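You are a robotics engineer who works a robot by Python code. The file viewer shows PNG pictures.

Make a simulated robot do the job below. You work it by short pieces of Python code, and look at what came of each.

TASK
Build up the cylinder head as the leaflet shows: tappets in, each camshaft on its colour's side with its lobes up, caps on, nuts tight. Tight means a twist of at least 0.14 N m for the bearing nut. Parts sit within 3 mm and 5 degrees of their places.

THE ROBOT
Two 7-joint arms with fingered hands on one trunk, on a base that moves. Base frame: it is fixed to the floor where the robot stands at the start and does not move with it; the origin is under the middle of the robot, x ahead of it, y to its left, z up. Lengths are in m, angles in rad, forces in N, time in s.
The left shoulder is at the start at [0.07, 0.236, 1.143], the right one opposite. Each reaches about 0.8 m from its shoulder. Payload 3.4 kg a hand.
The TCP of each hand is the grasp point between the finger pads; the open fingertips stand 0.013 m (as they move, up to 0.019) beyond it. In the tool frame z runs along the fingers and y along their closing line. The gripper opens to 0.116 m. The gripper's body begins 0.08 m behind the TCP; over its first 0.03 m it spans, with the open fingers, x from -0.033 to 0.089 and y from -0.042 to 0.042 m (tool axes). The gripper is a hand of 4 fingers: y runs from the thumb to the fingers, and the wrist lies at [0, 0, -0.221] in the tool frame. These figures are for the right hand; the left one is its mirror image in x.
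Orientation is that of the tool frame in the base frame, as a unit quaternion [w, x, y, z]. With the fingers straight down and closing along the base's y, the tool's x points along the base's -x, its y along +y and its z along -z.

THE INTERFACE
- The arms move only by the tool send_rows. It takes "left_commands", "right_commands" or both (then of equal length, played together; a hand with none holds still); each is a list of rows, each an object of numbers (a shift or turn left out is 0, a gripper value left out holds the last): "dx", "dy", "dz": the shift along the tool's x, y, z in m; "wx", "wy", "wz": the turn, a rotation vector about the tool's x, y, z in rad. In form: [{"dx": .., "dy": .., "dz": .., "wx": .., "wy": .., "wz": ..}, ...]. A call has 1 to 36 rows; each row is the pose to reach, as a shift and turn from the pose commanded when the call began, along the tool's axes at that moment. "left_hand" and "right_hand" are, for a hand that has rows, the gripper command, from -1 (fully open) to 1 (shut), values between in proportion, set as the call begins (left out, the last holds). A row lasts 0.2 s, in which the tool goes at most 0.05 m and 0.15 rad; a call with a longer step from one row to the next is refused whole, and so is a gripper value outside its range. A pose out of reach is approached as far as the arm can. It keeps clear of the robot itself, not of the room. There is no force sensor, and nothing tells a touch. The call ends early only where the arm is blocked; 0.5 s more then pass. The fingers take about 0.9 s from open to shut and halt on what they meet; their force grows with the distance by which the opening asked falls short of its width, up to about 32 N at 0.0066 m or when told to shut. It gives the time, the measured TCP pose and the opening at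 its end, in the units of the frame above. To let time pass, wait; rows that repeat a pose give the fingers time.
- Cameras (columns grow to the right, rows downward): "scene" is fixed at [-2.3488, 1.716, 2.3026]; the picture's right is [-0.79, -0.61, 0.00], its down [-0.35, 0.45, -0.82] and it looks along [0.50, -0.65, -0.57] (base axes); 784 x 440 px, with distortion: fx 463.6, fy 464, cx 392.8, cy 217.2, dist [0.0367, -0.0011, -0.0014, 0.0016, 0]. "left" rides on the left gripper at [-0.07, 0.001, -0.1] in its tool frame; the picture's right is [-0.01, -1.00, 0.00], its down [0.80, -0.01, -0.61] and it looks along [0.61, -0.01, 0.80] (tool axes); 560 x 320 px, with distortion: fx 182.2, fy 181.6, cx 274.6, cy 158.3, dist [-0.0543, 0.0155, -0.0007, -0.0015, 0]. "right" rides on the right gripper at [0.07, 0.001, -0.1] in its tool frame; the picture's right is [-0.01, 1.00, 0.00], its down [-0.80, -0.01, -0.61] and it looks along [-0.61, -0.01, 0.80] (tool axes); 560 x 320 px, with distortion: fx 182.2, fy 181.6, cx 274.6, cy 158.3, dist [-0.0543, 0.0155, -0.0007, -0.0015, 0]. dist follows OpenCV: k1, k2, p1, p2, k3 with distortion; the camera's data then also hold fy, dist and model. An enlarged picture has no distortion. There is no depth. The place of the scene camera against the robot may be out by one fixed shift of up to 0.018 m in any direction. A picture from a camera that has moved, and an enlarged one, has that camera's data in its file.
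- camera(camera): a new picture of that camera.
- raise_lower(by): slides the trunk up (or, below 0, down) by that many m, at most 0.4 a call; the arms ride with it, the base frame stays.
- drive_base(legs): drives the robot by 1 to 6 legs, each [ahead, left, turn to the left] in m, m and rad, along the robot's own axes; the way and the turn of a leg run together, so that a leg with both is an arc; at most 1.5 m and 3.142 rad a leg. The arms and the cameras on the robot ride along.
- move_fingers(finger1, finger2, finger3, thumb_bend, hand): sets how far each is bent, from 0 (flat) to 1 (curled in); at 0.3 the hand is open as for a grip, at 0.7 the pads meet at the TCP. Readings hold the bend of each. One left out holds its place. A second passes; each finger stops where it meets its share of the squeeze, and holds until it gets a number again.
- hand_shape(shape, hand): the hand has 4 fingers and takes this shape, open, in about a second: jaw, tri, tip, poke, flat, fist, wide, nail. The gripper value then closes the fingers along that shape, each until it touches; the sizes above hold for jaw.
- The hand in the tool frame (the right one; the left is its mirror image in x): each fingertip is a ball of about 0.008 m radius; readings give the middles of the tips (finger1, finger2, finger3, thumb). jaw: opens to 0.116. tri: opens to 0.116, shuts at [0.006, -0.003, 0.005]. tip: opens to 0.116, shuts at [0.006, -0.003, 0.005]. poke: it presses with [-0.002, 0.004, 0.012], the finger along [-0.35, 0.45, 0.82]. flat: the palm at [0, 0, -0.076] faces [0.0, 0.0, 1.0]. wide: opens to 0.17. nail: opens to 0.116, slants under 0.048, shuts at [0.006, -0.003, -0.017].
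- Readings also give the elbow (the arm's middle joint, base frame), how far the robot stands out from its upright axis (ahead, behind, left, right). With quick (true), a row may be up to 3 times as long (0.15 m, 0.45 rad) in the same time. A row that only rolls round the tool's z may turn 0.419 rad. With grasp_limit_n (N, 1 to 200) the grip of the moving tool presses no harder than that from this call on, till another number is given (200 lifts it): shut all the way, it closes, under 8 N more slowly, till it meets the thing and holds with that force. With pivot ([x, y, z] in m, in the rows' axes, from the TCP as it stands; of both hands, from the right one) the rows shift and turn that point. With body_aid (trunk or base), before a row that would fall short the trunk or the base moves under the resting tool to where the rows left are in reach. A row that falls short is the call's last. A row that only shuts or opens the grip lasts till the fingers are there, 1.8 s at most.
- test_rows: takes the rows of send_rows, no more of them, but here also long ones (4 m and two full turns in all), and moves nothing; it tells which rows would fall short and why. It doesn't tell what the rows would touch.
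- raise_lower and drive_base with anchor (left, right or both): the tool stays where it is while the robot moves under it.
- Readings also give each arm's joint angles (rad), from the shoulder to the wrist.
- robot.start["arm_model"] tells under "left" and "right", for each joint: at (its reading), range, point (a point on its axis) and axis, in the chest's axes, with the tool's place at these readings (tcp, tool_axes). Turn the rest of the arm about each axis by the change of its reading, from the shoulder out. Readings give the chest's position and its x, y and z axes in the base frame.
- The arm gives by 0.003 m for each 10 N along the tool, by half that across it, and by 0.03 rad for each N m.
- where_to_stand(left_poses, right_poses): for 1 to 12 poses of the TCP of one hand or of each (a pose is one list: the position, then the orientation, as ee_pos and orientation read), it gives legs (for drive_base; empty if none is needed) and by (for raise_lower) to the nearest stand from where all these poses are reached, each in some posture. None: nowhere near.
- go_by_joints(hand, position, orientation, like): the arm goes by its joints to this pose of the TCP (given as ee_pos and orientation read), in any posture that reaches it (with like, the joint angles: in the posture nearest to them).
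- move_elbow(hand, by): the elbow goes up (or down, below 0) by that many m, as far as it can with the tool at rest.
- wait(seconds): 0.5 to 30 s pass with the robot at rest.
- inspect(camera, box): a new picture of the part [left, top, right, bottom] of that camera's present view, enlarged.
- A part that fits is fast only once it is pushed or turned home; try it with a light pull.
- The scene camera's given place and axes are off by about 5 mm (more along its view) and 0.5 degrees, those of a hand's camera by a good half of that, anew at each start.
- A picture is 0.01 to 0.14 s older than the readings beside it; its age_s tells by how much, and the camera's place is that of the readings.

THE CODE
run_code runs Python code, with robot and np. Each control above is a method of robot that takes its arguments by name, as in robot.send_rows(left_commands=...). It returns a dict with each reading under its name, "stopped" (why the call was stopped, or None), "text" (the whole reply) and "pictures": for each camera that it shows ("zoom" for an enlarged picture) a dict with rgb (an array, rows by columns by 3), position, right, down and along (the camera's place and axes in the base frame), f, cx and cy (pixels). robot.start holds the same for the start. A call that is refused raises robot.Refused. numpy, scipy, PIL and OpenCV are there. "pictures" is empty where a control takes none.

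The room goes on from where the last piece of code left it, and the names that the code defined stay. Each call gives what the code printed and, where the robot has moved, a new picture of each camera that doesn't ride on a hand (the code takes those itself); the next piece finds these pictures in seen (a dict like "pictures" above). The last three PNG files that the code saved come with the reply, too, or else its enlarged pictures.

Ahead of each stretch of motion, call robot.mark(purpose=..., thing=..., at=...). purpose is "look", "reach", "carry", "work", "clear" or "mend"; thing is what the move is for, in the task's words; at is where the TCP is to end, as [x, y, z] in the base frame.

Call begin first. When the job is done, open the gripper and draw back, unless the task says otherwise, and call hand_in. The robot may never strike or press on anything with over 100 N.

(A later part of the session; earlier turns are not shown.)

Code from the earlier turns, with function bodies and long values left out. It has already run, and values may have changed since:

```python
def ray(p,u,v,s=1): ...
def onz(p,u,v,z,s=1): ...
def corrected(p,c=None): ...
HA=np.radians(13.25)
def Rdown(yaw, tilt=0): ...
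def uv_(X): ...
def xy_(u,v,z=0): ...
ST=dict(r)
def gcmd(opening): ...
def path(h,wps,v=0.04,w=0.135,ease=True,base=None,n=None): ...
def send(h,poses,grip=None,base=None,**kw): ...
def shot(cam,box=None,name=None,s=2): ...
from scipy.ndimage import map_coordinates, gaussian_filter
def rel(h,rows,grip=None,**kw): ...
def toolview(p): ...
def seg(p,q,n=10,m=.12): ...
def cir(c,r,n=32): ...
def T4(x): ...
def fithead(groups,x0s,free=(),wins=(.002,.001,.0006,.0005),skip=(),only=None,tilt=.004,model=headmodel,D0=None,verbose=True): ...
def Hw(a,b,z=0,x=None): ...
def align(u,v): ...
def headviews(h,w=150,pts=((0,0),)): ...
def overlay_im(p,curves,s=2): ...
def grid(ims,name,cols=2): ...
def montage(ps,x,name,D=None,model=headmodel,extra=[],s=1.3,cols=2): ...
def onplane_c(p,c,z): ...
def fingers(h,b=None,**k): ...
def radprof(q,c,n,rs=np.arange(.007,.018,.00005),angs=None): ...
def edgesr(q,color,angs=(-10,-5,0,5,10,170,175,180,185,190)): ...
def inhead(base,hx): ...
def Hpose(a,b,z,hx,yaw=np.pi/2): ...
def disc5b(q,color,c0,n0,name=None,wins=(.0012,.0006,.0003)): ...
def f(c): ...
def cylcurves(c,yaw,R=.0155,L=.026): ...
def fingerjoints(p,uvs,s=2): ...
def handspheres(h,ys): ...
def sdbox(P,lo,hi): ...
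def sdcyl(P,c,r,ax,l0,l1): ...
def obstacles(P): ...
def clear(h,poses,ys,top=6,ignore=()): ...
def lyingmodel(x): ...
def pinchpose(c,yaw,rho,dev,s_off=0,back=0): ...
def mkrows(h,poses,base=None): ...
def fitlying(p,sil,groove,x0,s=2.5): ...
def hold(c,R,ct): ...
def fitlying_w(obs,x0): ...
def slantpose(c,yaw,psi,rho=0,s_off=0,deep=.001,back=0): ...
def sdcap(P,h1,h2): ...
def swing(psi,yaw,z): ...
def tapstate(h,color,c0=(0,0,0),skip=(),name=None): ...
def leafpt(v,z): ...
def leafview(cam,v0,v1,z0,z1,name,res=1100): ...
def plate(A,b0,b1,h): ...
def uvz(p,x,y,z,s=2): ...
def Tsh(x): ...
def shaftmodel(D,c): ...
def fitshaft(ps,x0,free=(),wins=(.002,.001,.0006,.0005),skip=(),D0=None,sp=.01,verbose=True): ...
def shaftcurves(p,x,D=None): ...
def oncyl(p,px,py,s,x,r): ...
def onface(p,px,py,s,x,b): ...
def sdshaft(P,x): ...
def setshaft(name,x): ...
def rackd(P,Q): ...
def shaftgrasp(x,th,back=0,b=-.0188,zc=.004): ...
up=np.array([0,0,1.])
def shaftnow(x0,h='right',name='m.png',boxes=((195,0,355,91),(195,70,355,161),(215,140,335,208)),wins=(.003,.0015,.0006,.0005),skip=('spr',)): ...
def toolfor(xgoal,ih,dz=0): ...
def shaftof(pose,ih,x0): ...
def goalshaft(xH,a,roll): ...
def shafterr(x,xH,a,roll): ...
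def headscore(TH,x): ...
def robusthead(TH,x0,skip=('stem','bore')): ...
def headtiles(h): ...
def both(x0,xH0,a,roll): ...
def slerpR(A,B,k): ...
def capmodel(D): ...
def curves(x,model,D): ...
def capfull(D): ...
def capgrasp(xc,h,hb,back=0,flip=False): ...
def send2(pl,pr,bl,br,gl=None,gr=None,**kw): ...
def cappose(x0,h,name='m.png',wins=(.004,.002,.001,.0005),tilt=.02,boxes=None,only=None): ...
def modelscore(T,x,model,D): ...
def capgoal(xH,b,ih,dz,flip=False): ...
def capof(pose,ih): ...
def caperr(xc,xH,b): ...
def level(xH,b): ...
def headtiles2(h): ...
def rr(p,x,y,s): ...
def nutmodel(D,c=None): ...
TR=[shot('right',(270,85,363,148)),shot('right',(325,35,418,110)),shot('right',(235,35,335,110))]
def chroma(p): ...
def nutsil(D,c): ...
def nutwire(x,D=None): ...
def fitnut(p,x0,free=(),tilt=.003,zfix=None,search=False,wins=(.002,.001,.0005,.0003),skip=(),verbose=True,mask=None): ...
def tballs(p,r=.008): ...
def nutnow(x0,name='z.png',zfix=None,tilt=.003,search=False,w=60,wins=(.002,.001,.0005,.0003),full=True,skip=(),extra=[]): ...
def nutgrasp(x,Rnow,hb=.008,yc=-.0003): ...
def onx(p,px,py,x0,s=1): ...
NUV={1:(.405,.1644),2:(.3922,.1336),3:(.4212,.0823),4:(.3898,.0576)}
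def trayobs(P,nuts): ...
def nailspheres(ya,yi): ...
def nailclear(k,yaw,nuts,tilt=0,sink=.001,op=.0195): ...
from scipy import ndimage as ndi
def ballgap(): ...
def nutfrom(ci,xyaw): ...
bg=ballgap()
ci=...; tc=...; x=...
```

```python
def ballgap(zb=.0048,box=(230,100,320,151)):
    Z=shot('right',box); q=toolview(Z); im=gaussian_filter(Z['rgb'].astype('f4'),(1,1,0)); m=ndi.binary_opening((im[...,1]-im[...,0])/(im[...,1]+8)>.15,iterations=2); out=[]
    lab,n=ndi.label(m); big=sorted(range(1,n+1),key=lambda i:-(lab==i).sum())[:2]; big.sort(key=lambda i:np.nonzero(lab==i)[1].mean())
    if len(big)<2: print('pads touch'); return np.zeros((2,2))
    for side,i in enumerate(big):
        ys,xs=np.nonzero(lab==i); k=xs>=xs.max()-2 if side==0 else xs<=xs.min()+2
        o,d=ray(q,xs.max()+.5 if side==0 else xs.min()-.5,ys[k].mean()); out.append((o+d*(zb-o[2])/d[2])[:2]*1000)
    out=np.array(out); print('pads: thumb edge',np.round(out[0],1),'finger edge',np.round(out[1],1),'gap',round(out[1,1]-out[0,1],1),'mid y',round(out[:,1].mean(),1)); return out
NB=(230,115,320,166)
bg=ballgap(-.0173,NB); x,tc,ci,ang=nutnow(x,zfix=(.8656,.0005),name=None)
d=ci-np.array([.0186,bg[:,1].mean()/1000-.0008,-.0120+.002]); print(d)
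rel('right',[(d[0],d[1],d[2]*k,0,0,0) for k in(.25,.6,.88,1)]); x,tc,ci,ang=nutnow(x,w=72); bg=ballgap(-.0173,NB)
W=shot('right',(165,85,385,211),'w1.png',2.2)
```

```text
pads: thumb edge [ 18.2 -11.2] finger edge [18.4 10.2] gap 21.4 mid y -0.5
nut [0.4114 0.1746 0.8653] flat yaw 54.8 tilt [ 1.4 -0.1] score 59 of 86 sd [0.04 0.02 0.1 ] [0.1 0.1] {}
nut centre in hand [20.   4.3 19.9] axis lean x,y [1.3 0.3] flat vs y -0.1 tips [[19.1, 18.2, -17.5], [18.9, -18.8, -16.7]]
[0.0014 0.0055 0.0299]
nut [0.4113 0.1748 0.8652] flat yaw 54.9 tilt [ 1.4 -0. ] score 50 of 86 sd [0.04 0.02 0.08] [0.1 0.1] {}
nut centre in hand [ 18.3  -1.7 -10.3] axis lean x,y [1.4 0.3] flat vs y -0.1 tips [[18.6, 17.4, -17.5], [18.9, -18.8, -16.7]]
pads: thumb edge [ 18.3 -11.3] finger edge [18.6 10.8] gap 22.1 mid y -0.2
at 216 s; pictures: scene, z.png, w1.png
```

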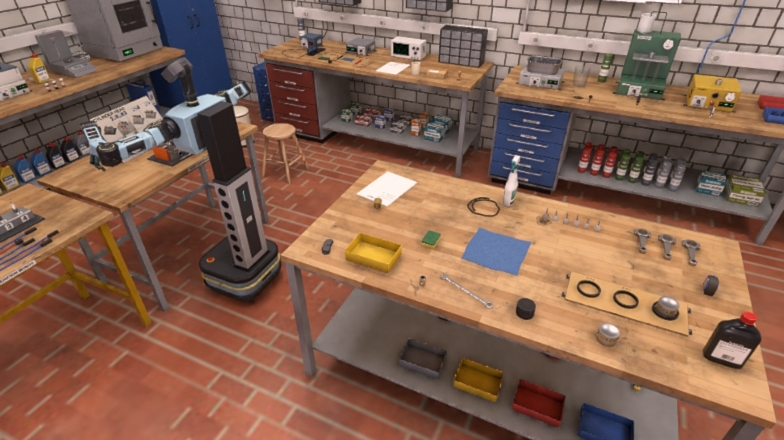

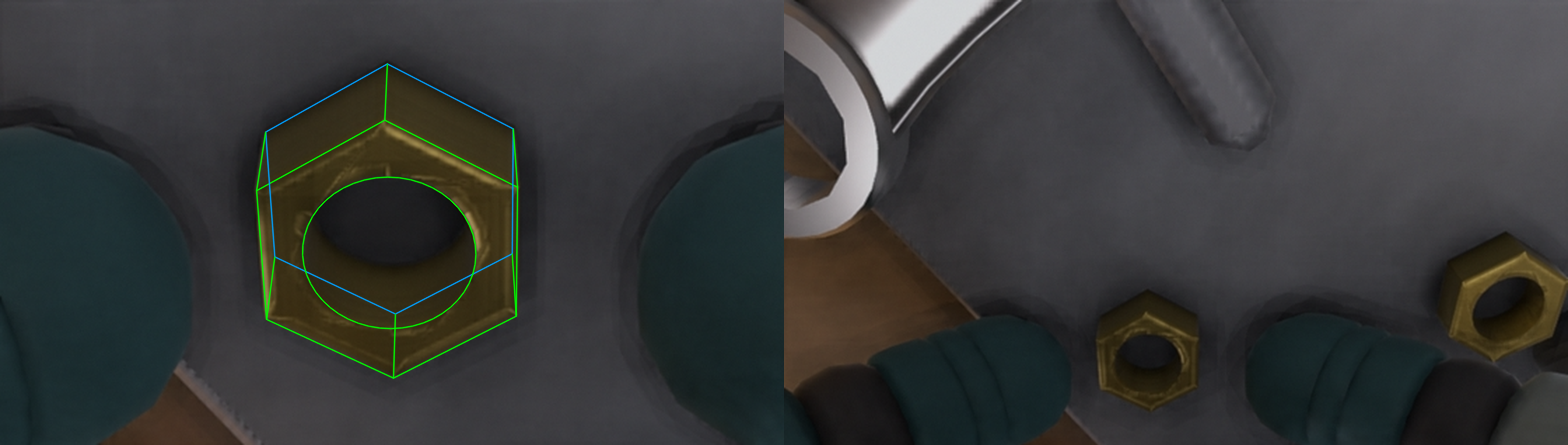

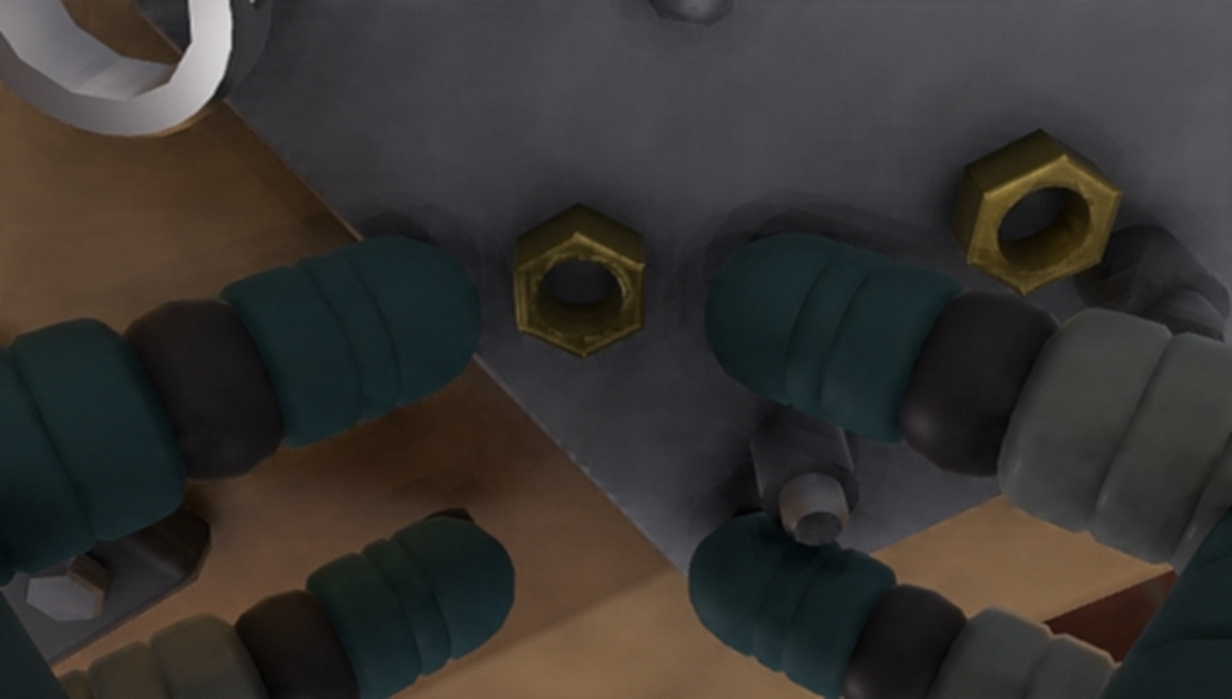

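```python
rel('right',[(-.0002,-.0007,.0022,0,0,0),(-.0002,-.0007,.004,0,0,0)]); x,tc,ci,ang=nutnow(x,w=72,name=None); bg=ballgap(-.0173,NB)
rel('right',[(0,0,0,0,0,0)],1,grasp_limit_n=5); print(ST['right_fingertips'],ST['right_opening'],ST['time_s'])
bg=ballgap(-.0173,NB); W=shot('right',(230,115,320,166),'w2.png',2); W=shot('right',(165,85,385,211),'w1.png',2.2)
```

```text
nut [0.4122 0.1748 0.8658] flat yaw 55.1 tilt [1.4 0.1] score 49 of 86 sd [0.04 0.02 0.07] [0.1 0.2] {}
nut centre in hand [ 17.9  -0.6 -12.6] axis lean x,y [1.4 0. ] flat vs y -0.2 tips [[18.6, 17.4, -17.5], [19.4, -19.4, -17.7]]
pads: thumb edge [ 18.2 -11. ] finger edge [18.6 10.8] gap 21.8 mid y -0.1
[[0.0187, 0.0123, -0.0164], [-0.019, 0.0103, -0.018], [-0.0188, -0.0099, -0.0176], [0.0187, -0.012, -0.0169]] 0.0076 217.3
pads: thumb edge [18.4 -4.6] finger edge [18.7  4.9] gap 9.5 mid y 0.1
at 217 s; pictures: scene, w2.png, w1.png
```

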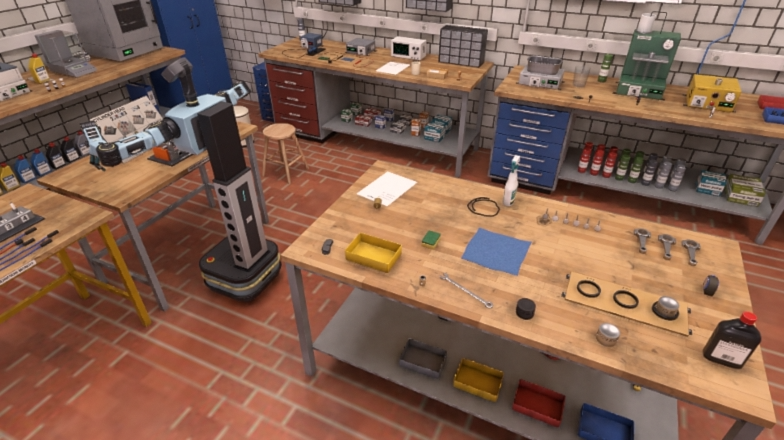

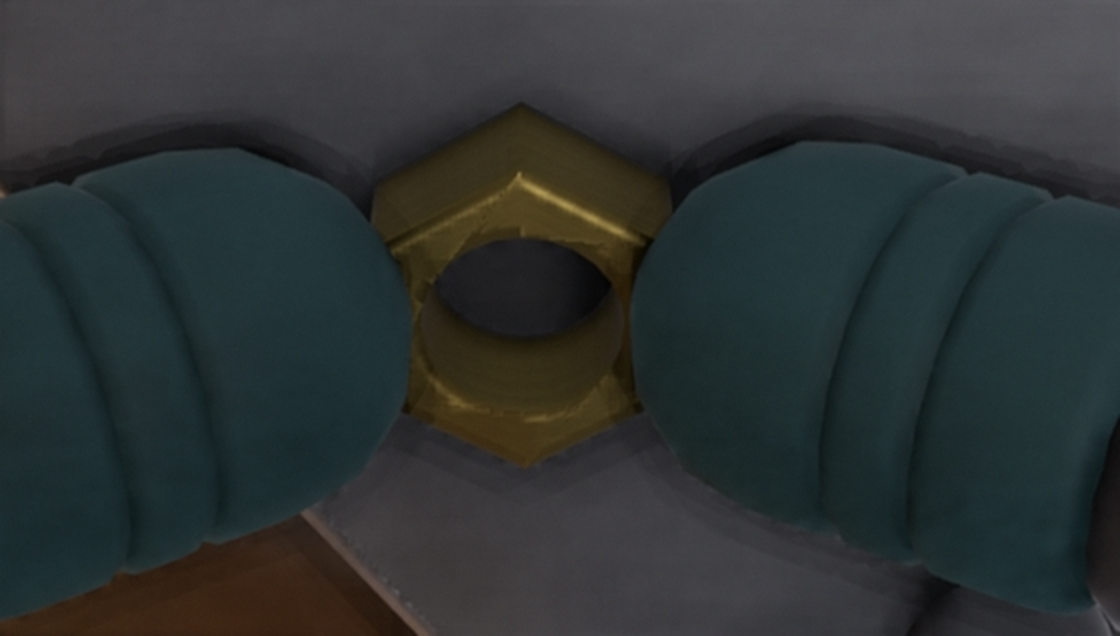

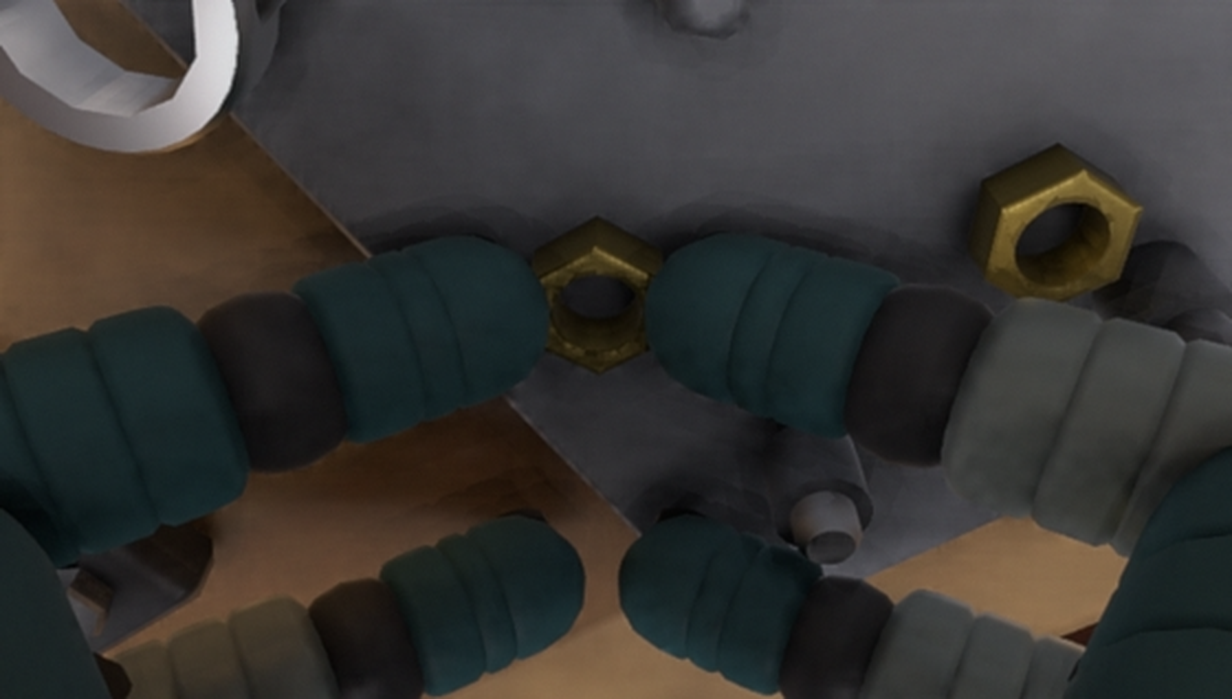

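```python
robot.mark(purpose='carry',thing='first bearing nut',at=[float(a) for a in Hw(.064,.062,.065)])
rel('right',[(0,0,-.008,0,0,0),(0,0,-.016,0,0,0)]); print(ST['right_fingertips'],ST['right_opening'],ST['time_s'])
bg=ballgap(-.0173,NB); W=shot('right',(230,115,320,166),'w2.png',2); W=shot('right',(165,85,385,211),'w1.png',2.2)
```

```text
[[0.0188, 0.007, -0.0176], [-0.02, 0.0062, -0.0171], [-0.0194, -0.0065, -0.0163], [0.019, -0.0079, -0.0181]] 0.0 218.3
pads touch
at 218 s; pictures: scene, w2.png, w1.png
```

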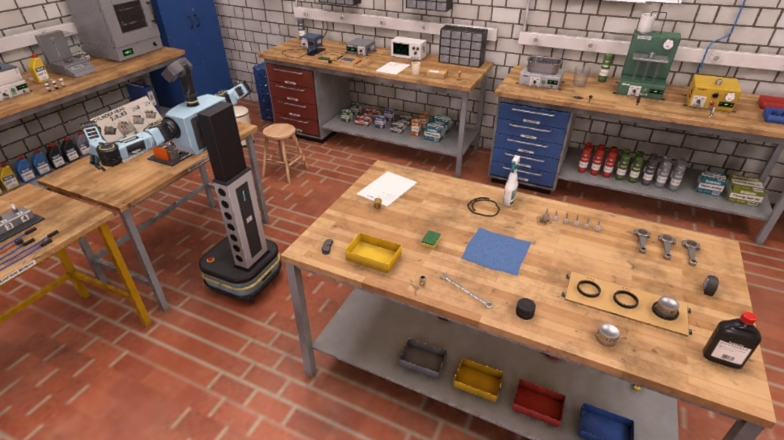

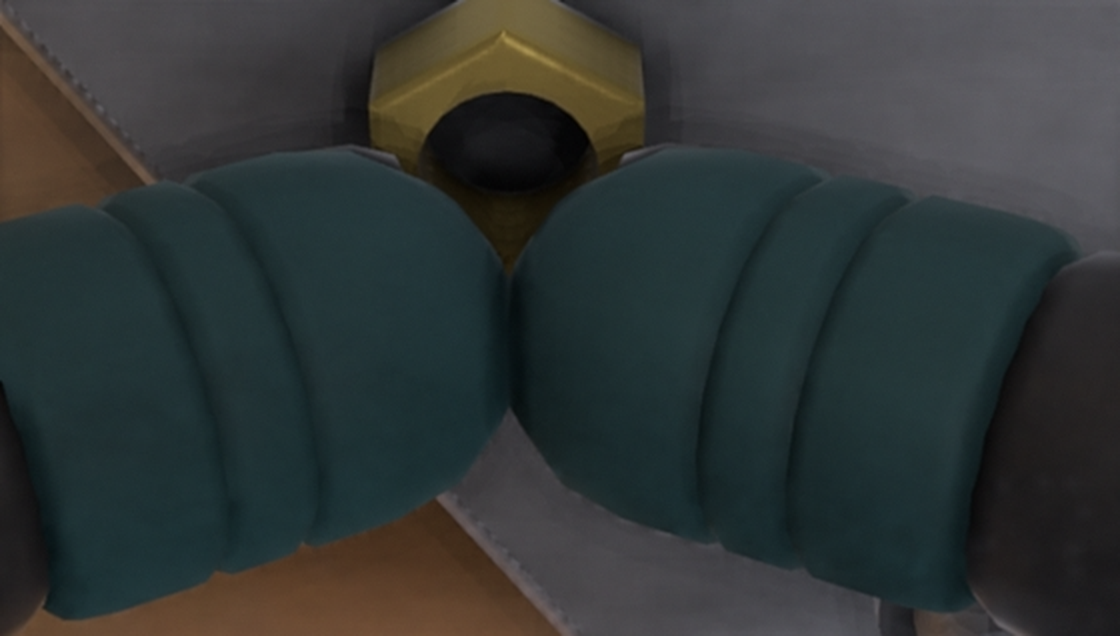

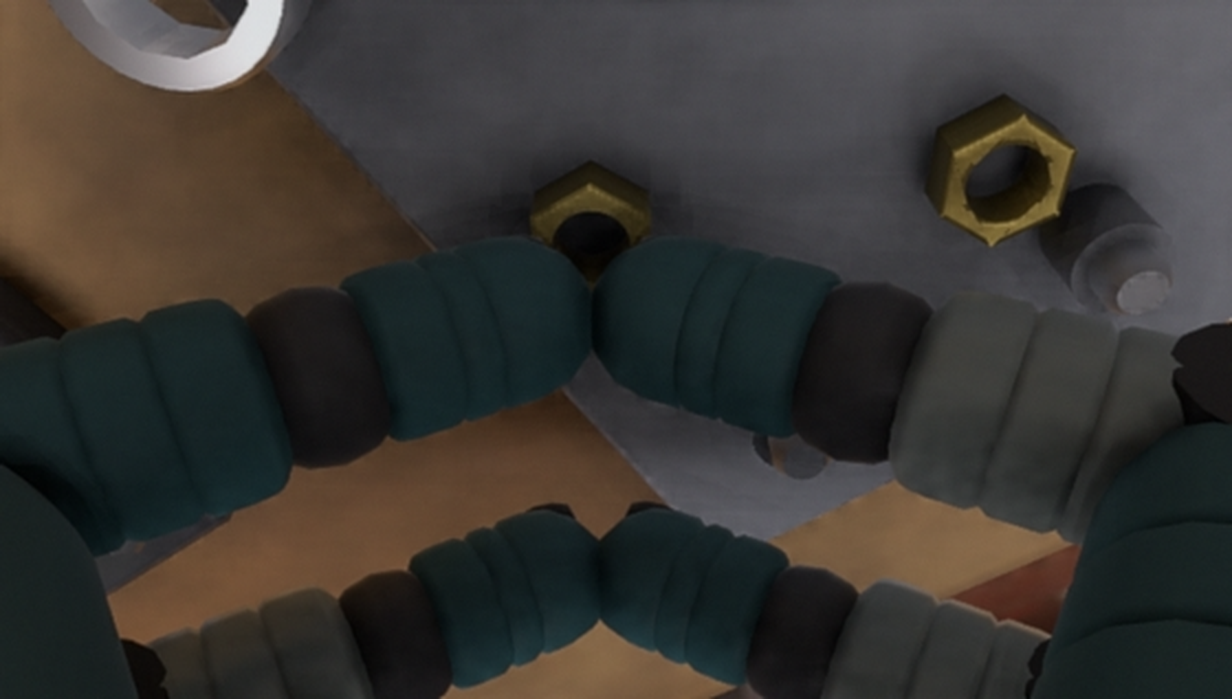

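```python
print('corner NL',np.round(uv_(onz(corrected(TR[0]),330,632,.8656,2)),4))
def edgepts(p,pts,s): return [np.round(uv_(onz(corrected(p),a,b,.8652,s))[:2],4).tolist() for a,b in pts]
print('left edge',edgepts(TR[0],((2,200),(150,410),(325,634)),2),edgepts(TR[2],((122,265),(388,634)),2))
print('near edge',edgepts(TR[0],((395,634),(700,468),(1020,300)),2),edgepts(TR[1],((580,622),(800,497),(930,424)),2))
print('right edge',edgepts(TR[1],((860,2),(900,210),(937,405)),2))
W=shot('right',(165,85,385,211)); print('now',edgepts(W,((275,75),(430,245),(565,392),(665,503)),2.2),edgepts(W,((775,533),(885,482)),2.2))
x,tc,ci,ang=nutnow(np.r_[xy_(.4118,.1748,.8655),HA+np.radians(55)],zfix=(.8654,.0003),wins=(.002,.001,.0005),name=None,skip=('holeT',))
```

```text
corner NL [0.3595 0.1907 0.8656]
left edge [[0.438, 0.1911], [0.4037, 0.1922], [0.3593, 0.1916]] [[0.4909, 0.1904], [0.4296, 0.1919]]
near edge [[0.3535, 0.1832], [0.3536, 0.1351], [0.3528, 0.091]] [[0.3512, 0.0746], [0.3522, 0.0422], [0.3526, 0.0245]]
right edge [[0.4123, 0.0232], [0.3848, 0.0232], [0.3549, 0.0232]]
now [[0.4463, 0.1918], [0.4215, 0.1921], [0.3947, 0.1924], [0.3702, 0.1928]] [[0.3554, 0.1829], [0.355, 0.165]]
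nut [0.4136 0.1739 0.8678] flat yaw 54.8 tilt [-0.7  0.1] score 35 of 75 sd [0.07 0.03 0.15] [0.3 0.1] {}
nut centre in hand [18.5 -0.6 -0.4] axis lean x,y [-0.9  0.1] flat vs y 0.0 tips [[18.8, 7.0, -17.6], [19.0, -7.9, -18.1]]
at 218 s; pictures: 1093_zoom.png, 1095_zoom.png
```

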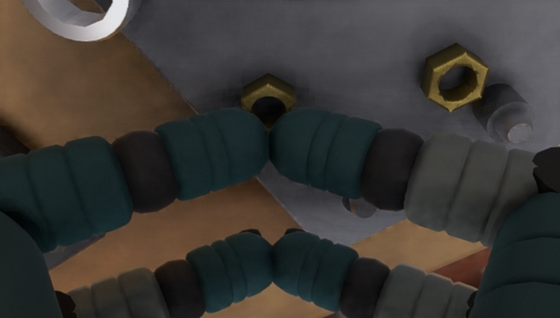

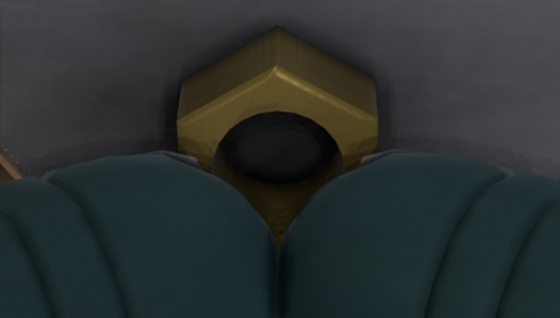

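```python
robot.mark(purpose='mend',thing='first bearing nut',at=[float(a) for a in tc[0]+.022*up])
rel('right',[(0,0,-.011,0,0,0),(0,0,-.022,0,0,0)],gcmd(.034),grasp_limit_n=200)
fingers('right',finger1=.58,thumb_bend=.58); fingers('right',finger1=.63,thumb_bend=.63)
x,tc,ci,ang=nutnow(np.r_[xy_(.4118,.1748,.8655),HA+np.radians(55)],zfix=(.8654,.0005),wins=(.003,.002,.001,.0005)); bg=ballgap()
```

```text
right [0.66, 0.62, 0.62, 0.57] [[0.0192, 0.0171, -0.0023], [-0.0188, 0.0251, -0.0168], [-0.0191, -0.0237, -0.017], [0.0197, -0.0269, 0.0058]] 0.0294 220.8
right [0.63, 0.62, 0.62, 0.63] [[0.0192, 0.0178, 0.0054], [-0.0188, 0.0251, -0.0168], [-0.0191, -0.0237, -0.017], [0.0195, -0.0189, 0.0049]] 0.0217 221.8
nut [0.4111 0.1736 0.8667] flat yaw 54.8 tilt [1.3 0.1] score 53 of 86 sd [0.04 0.02 0.11] [0.1 0.1] {}
nut centre in hand [17.2 -0.4 23.5] axis lean x,y [1.2 0.2] flat vs y 0.1 tips [[19.2, 17.8, 5.4], [19.5, -18.9, 4.9]]
pads: thumb edge [ 18.4 -10.9] finger edge [18.5 10.7] gap 21.6 mid y -0.1
at 222 s; pictures: scene, z.png
```

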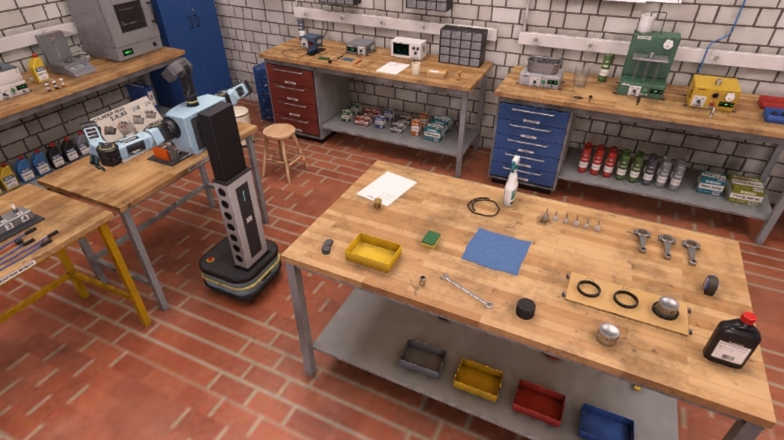

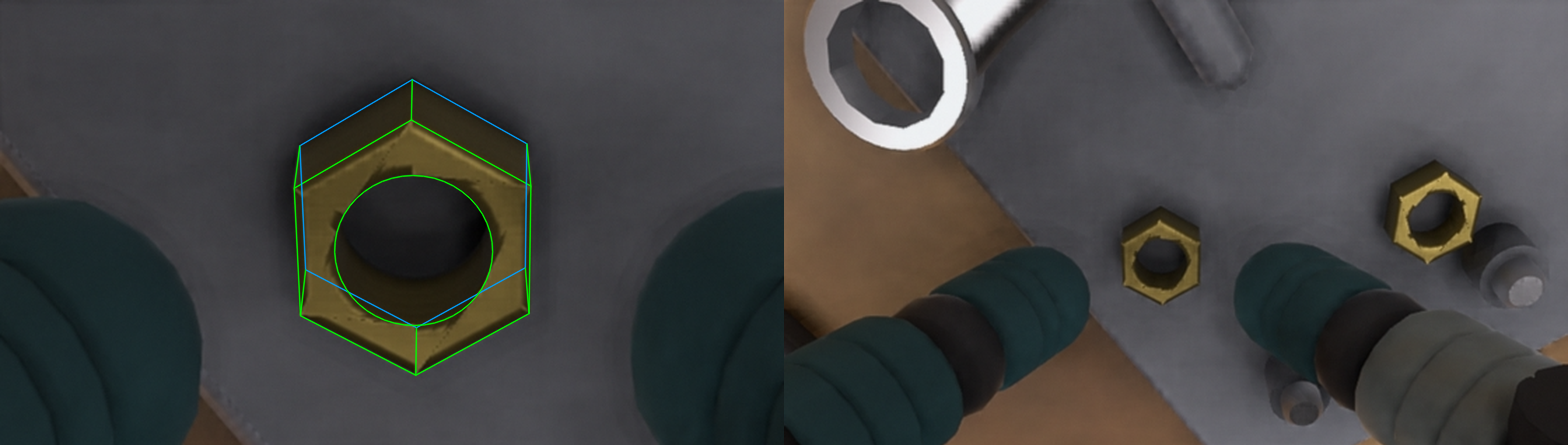

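```python
d=ci-np.array([.0186,-.0001,.0112]); rel('right',[(d[0],d[1],d[2]*k,0,0,0) for k in(.4,.85,1)])
x,tc,ci,ang=nutnow(x,name=None)
fingers('right',finger1=.673,thumb_bend=.674); bg=ballgap()
x,tc,ci,ang=nutnow(nutfrom(np.r_[ci[0],bg[:,1].mean()/1000,ci[2]],x[3]),name='z0.png')
def slidepose(u,v,pinch,z,ci): R=Rdown(HA+np.radians(pinch+90)); p=xy_(u,v)-R@[ci[0],ci[1],0]; p[2]=z; return p,R
def slide(wps,tc,v=.012,w=.13):
    ps=path('right',wps,v=v,w=w,base=tc); send('right',ps,base=tc); return ps
robot.mark(purpose='carry',thing='first bearing nut, slid to the tray corner',at=[float(a) for a in slidepose(.357,.1885,45,tc[0][2],ci)[0]])
if 10.5<ci[2]*1000<12.2:
    z=tc[0][2]; u0,v0=uv_(x[:3])[:2]
    slide([slidepose((u0+.398)/2,(v0+.184)/2,34,z,ci),slidepose(.398,.184,12,z,ci)],tc); bg=ballgap()
    x,tc,ci,ang=nutnow(nutfrom(ci,x[3]-np.radians(43)),wins=(.003,.002,.001,.0005))
```

```text
nut [0.4113 0.174  0.8649] flat yaw 54.4 tilt [ 1.5 -0.1] score 53 of 86 sd [0.04 0.02 0.1 ] [0.1 0.2] {}
nut centre in hand [19.2 -0.3 12. ] axis lean x,y [1.4 0.5] flat vs y 0.4 tips [[19.2, 17.8, 5.4], [19.5, -18.9, 4.9]]
right [0.67, 0.62, 0.62, 0.67] [[0.0195, 0.0132, 0.0044], [-0.0188, 0.0251, -0.0168], [-0.0191, -0.0237, -0.017], [0.019, -0.0129, 0.0049]] 0.0103 223.6
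pads: thumb edge [18.2 -5. ] finger edge [18.5  5. ] gap 10.0 mid y -0.0
nut [0.4111 0.1737 0.8649] flat yaw 54.5 tilt [1.5 0.1] score 43 of 86 sd [0.04 0.02 0.1 ] [0.1 0.2] {}
nut centre in hand [19.2 -0.  11.9] axis lean x,y [1.4 0.3] flat vs y 0.2 tips [[19.5, 13.2, 4.4], [19.0, -12.9, 4.9]]
pads: thumb edge [19.  -4.9] finger edge [18.7  4.9] gap 9.8 mid y 0.0
nut [0.3998 0.178  0.8721] flat yaw 28.3 tilt [ 5.3 -6.8] score 18 of 86 sd [0.03 0.06 0.13] [0.3 0.3] {}
nut centre in hand [25.7  0.6  3.7] axis lean x,y [6.7 5. ] flat vs y -16.1 tips [[19.5, 13.2, 4.4], [19.0, -12.9, 4.9]]
at 226 s; pictures: scene, z0.png, z.png
```

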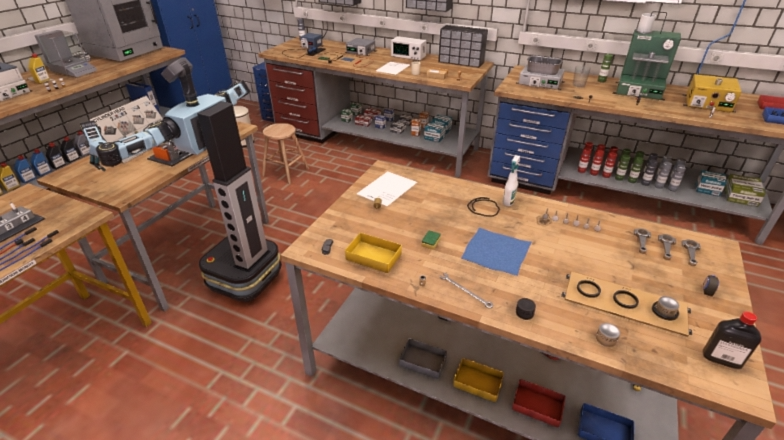

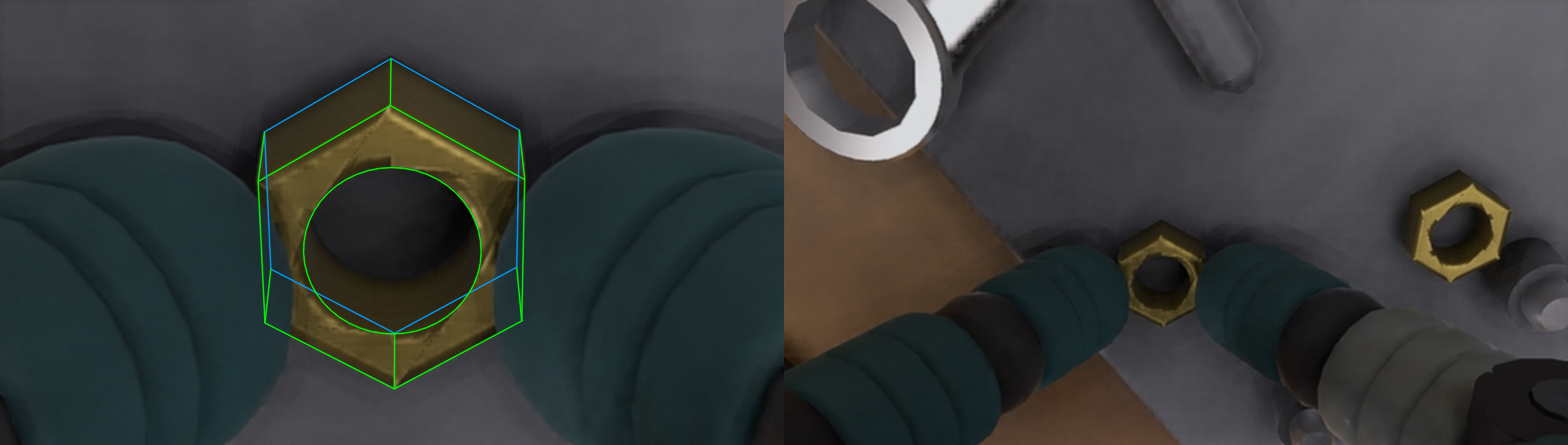

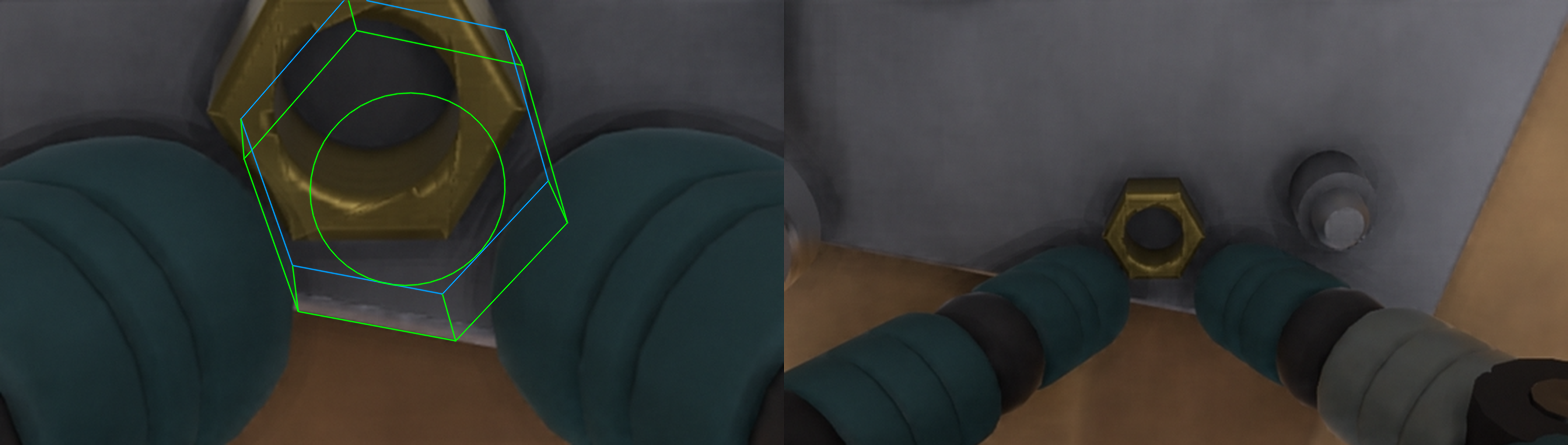

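```python
x,tc,ci,ang=nutnow(nutfrom(np.array([.0265,-.0008,.0118]),HA+np.radians(42)),wins=(.003,.002,.001,.0005),search=True)
W=shot('right',(240,70,400,161),'w1.png',2.4); zt=x[2]
def uvat(p,a,b,s,z): return np.round(uv_(onz(corrected(p),a,b,z,s))[:2],4)
```

```text
nut [0.4015 0.1768 0.865 ] flat yaw 41.9 tilt [ 0.9 -0.5] score 55 of 86 sd [0.01 0.03 0.08] [0.1 0.1] {}
nut centre in hand [26.9 -1.1 10.8] axis lean x,y [0.8 0.1] flat vs y -30.0 tips [[19.5, 13.2, 4.4], [19.0, -12.9, 4.9]]
at 226 s; pictures: z.png, w1.png
```

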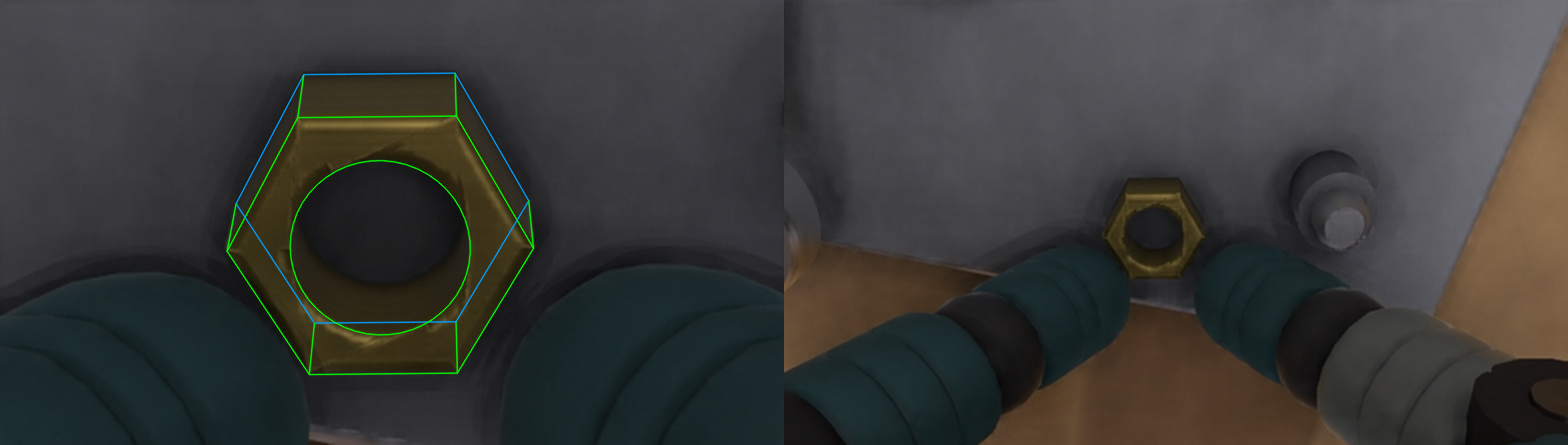

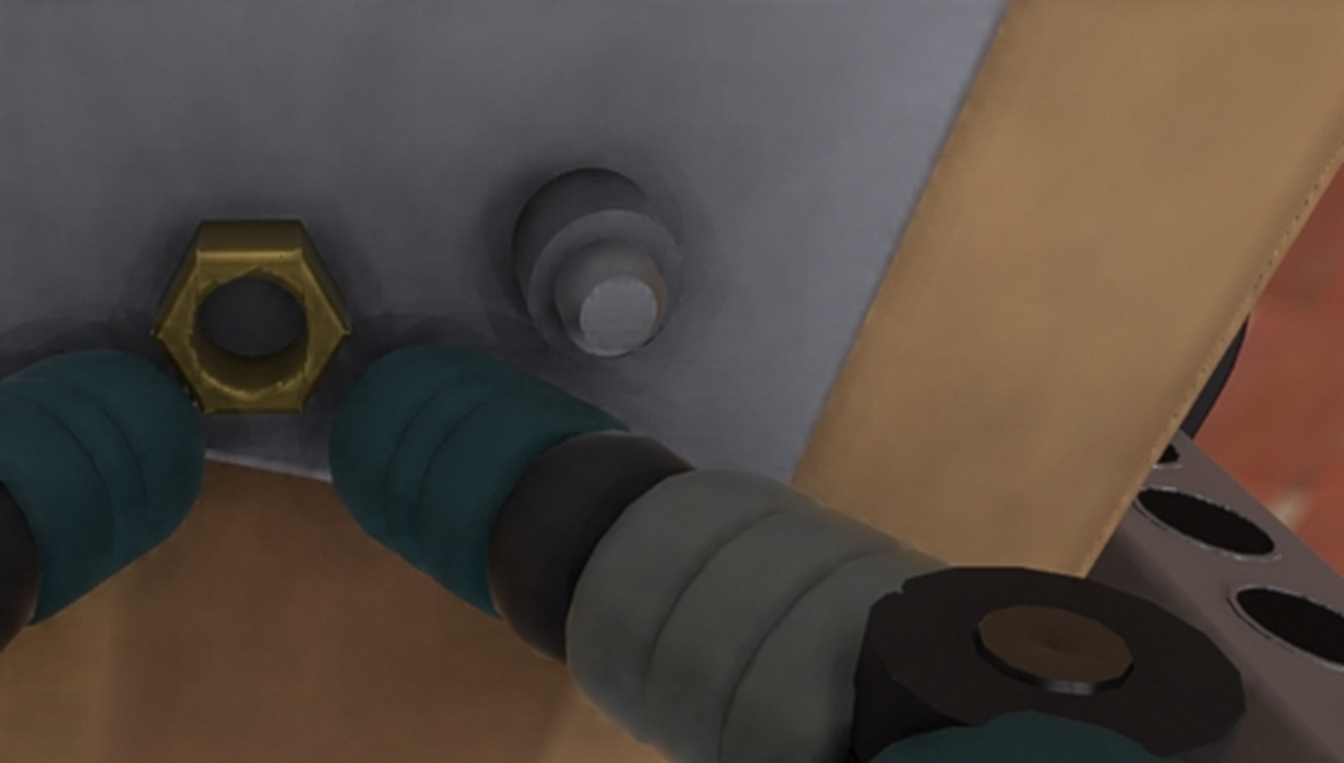

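```python
print('peg',uvat(W,587,243,2.4,zt),uvat(W,513,245,2.4,zt),uvat(W,590,168,2.4,zt),'near edge',uvat(W,1012,0,2.4,zt-.0005),uvat(W,795,480,2.4,zt-.0005),'left edge',uvat(W,208,460,2.4,zt-.0005),uvat(W,330,482,2.4,zt-.0005))
n0=uv_(x[:3])[:2]; ci0=np.array([.0186,0,.0108]); z=tc[0][2]
robot.mark(purpose='mend',thing='first bearing nut',at=[float(a) for a in slidepose(*n0,-18,z,ci0)[0]])
fingers('right',finger1=.638,thumb_bend=.638)
a=slidepose(*(n0+[-.001,.005]),2,z+.008,ci0); b=slidepose(*n0,-16,z+.008,ci0); c=slidepose(*n0,-18,z,ci0)
slide([a,b,c],tc,v=.008)
x,tc,ci,ang=nutnow(x); bg=ballgap()
```

```text
peg [0.3771 0.1669] [0.3827 0.1682] [0.3787 0.1615] near edge [0.3531 0.1448] [0.3529 0.183 ] left edge [0.4027 0.1911] [0.3921 0.1911]
right [0.63, 0.62, 0.62, 0.63] [[0.0191, 0.0177, 0.0048], [-0.0188, 0.0251, -0.0168], [-0.0191, -0.0237, -0.017], [0.0191, -0.0186, 0.0046]] 0.0218 226.4
nut [0.4012 0.1763 0.8659] flat yaw 41.6 tilt [ 0.1 -1.5] score 60 of 86 sd [0.01 0.04 0.09] [0.1 0.1] {}
nut centre in hand [18.5  0.6 11.8] axis lean x,y [1.6 0.8] flat vs y 0.4 tips [[19.1, 17.7, 4.8], [19.1, -18.6, 4.6]]
pads: thumb edge [ 18.3 -10.8] finger edge [18.9 10.5] gap 21.3 mid y -0.2
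at 228 s; pictures: scene, z.png
```

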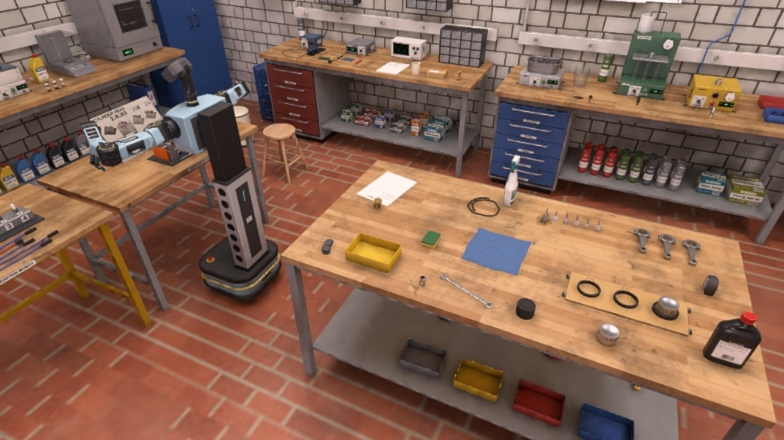

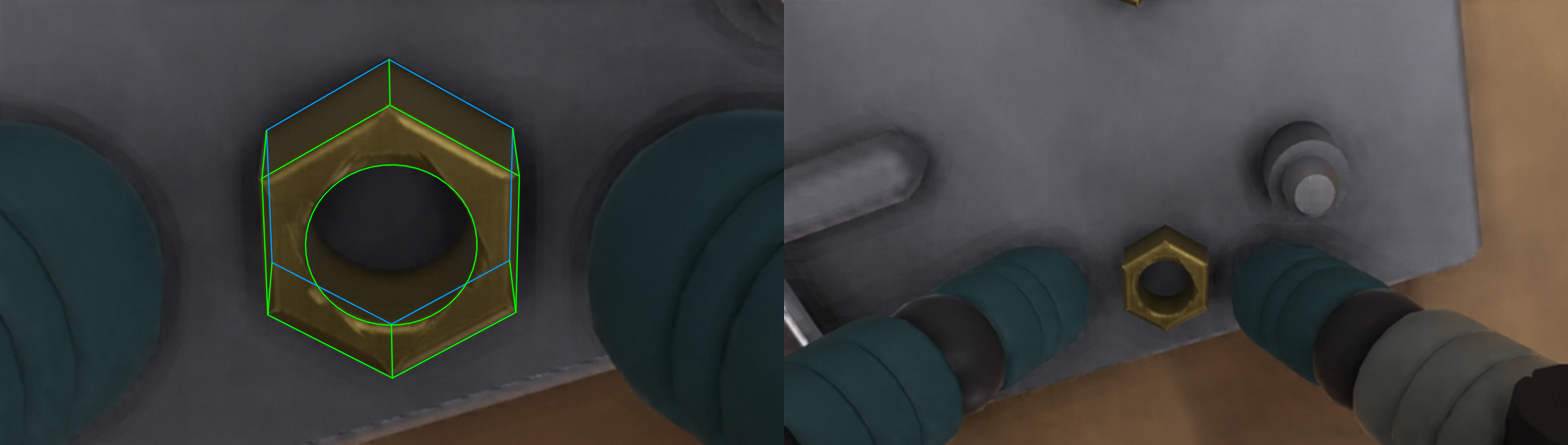

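```python
W=shot('right',(185,55,365,158)); zt=x[2]
print('near edge',uvat(W,1460-784,2,1.4,zt-.0005),uvat(W,1479-784,235,1.4,zt-.0005),'left edge',uvat(W,1470-784,263,1.4,zt-.0005),uvat(W,1010-784,394,1.4,zt-.0005))
fingers('right',finger1=.673,thumb_bend=.674); bg=ballgap()
x,tc,ci,ang=nutnow(nutfrom(np.r_[ci[0],bg[:,1].mean()/1000,ci[2]],x[3]),name=None)
n0=uv_(x[:3])[:2]; z=tc[0][2]-(ci[2]-.0110)
robot.mark(purpose='carry',thing='first bearing nut, slid to the tray corner',at=[float(a) for a in slidepose(.3565,.1875,-11,z,ci)[0]])
n1_=n0+.016*np.array([np.cos(np.radians(162.5)),np.sin(np.radians(162.5))]); n2_=n1_+.012*np.array([np.cos(np.radians(166.5)),np.sin(np.radians(166.5))]); print(n0,n1_,n2_)
slide([slidepose(*n1_,-16,z,ci),slidepose(*n2_,-12,z,ci)],tc,v=.008); bg=ballgap()
x,tc,ci,ang=nutnow(nutfrom(ci,x[3]+np.radians(6)),wins=(.003,.002,.001,.0005))
```

```text
near edge [0.3524 0.1534] [0.3529 0.1867] left edge [0.3547 0.191 ] [0.4355 0.1901]
right [0.67, 0.62, 0.62, 0.67] [[0.0192, 0.0129, 0.0049], [-0.0188, 0.0251, -0.0168], [-0.0191, -0.0237, -0.017], [0.019, -0.013, 0.0057]] 0.01 228.9
pads: thumb edge [18.3 -4.9] finger edge [18.8  4.8] gap 9.7 mid y -0.1
nut [0.4017 0.1762 0.8656] flat yaw 41.7 tilt [ 0.3 -1.1] score 48 of 86 sd [0.02 0.04 0.09] [0.2 0.2] {}
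nut centre in hand [18.4 -0.1 12.1] axis lean x,y [1.3 0.4] flat vs y 0.2 tips [[19.2, 12.9, 4.9], [19.0, -13.0, 5.7]]
[0.4017 0.1762] [0.3864 0.181 ] [0.3747 0.1838]
pads: thumb edge [18.5 -4.4] finger edge [18.7  5. ] gap 9.4 mid y 0.3
nut [0.373  0.1842 0.8672] flat yaw 47.3 tilt [ 0.5 -0.7] score 45 of 86 sd [0.01 0.04 0.09] [0.1 0.1] {}
nut centre in hand [18.6  0.3 10.9] axis lean x,y [0.6 0. ] flat vs y 0.8 tips [[17.9, 12.7, 3.4], [18.9, -11.7, 5.3]]
at 231 s; pictures: scene, z.png
```

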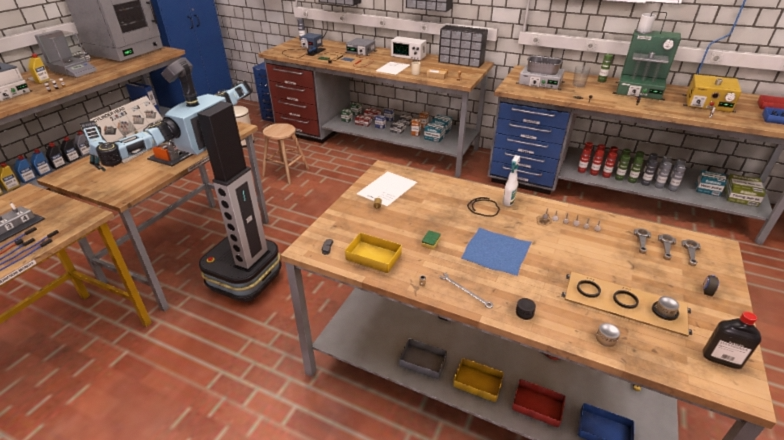

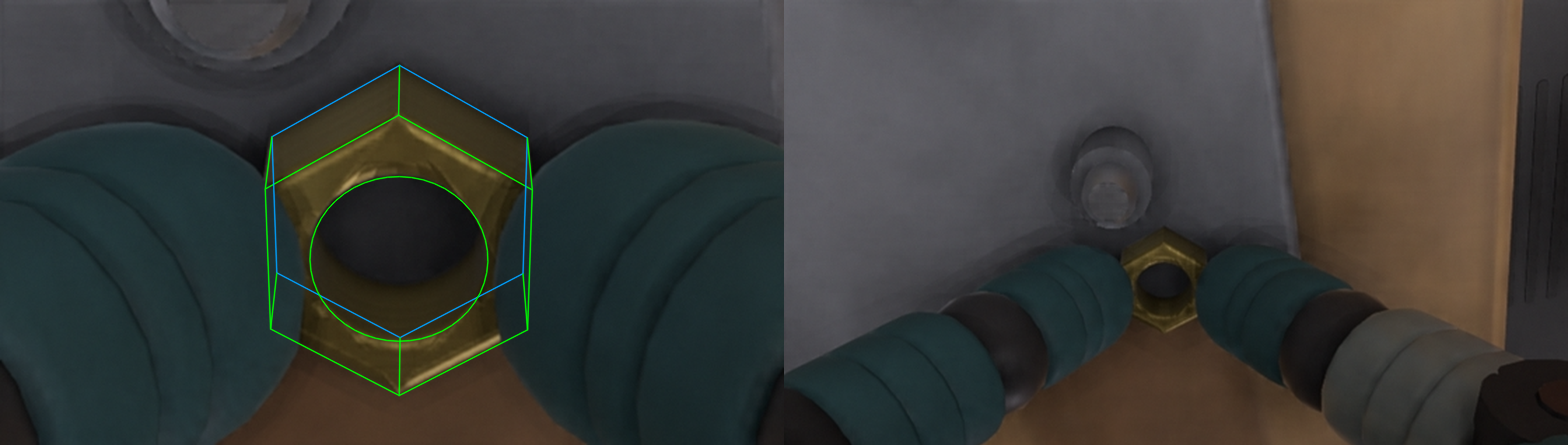

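```python
TD=dict(pu=.0242,pv=.0242,ps=.040,W=.1685,hs=.010,hp=.016,rs=.0057,rp=.0024,ez=-.0005)
def traymodel(D):
    "origin: near-left corner of the tray's top; x far, y left"
    M={}
    M['edgeL']=seg((0,0,D['ez']),(.09,0,D['ez']),45,.03); M['edgeN']=seg((0,0,D['ez']),(0,-D['W'],D['ez']),85,.015); M['edgeR']=seg((0,-D['W'],D['ez']),(.09,-D['W'],D['ez']),45,.03)
    for i in range(4):
        c=np.array([D['pu'],-D['pv']-i*D['ps'],0]); M['pin%d'%i]=cir(c+[0,0,D['hp']],D['rp'],14); M['sh%d'%i]=cir(c+[0,0,D['hs']],D['rs'],24); M['base%d'%i]=cir(c,D['rs'],24)
    return M
TX=np.r_[xy_(.3529,.1911,.8656),HA]
xs,D=fithead([[TR[0],TR[1],TR[2]]],[TX],model=traymodel,D0=TD,wins=(.002,.001),tilt=.001)
xs,D=fithead([[TR[0],TR[1],TR[2]]],xs,model=traymodel,D0=TD,free=('pu','pv','W','hs','hp','rs','rp'),wins=(.001,.0006,.0004),tilt=.001); print(uv_(xs[0][:3]))
grid([overlay_im(p,curves(xs[0],traymodel,D),1.4) for p in TR[:2]],'t.png'); TD1=D
```

```text
pose [0.3    0.2677 0.8652] yaw 12.83 tilt [0.24 0.21] sd mm [0.06 0.03 0.1 ]
edges 396 inliers 225 med px 0.6
pose [0.3012 0.2676 0.8668] yaw 12.89 tilt [0.11 0.53] sd mm [0.09 0.04 0.14]
edges 386 inliers 374 med px 0.13
{'pu': np.float64(23.49), 'pv': np.float64(23.71), 'W': np.float64(167.23), 'hs': np.float64(9.89), 'hp': np.float64(14.94), 'rs': np.float64(5.45), 'rp': np.float64(2.55)}
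[0.3545 0.1914 0.8668]
at 231 s; pictures: t.png
```

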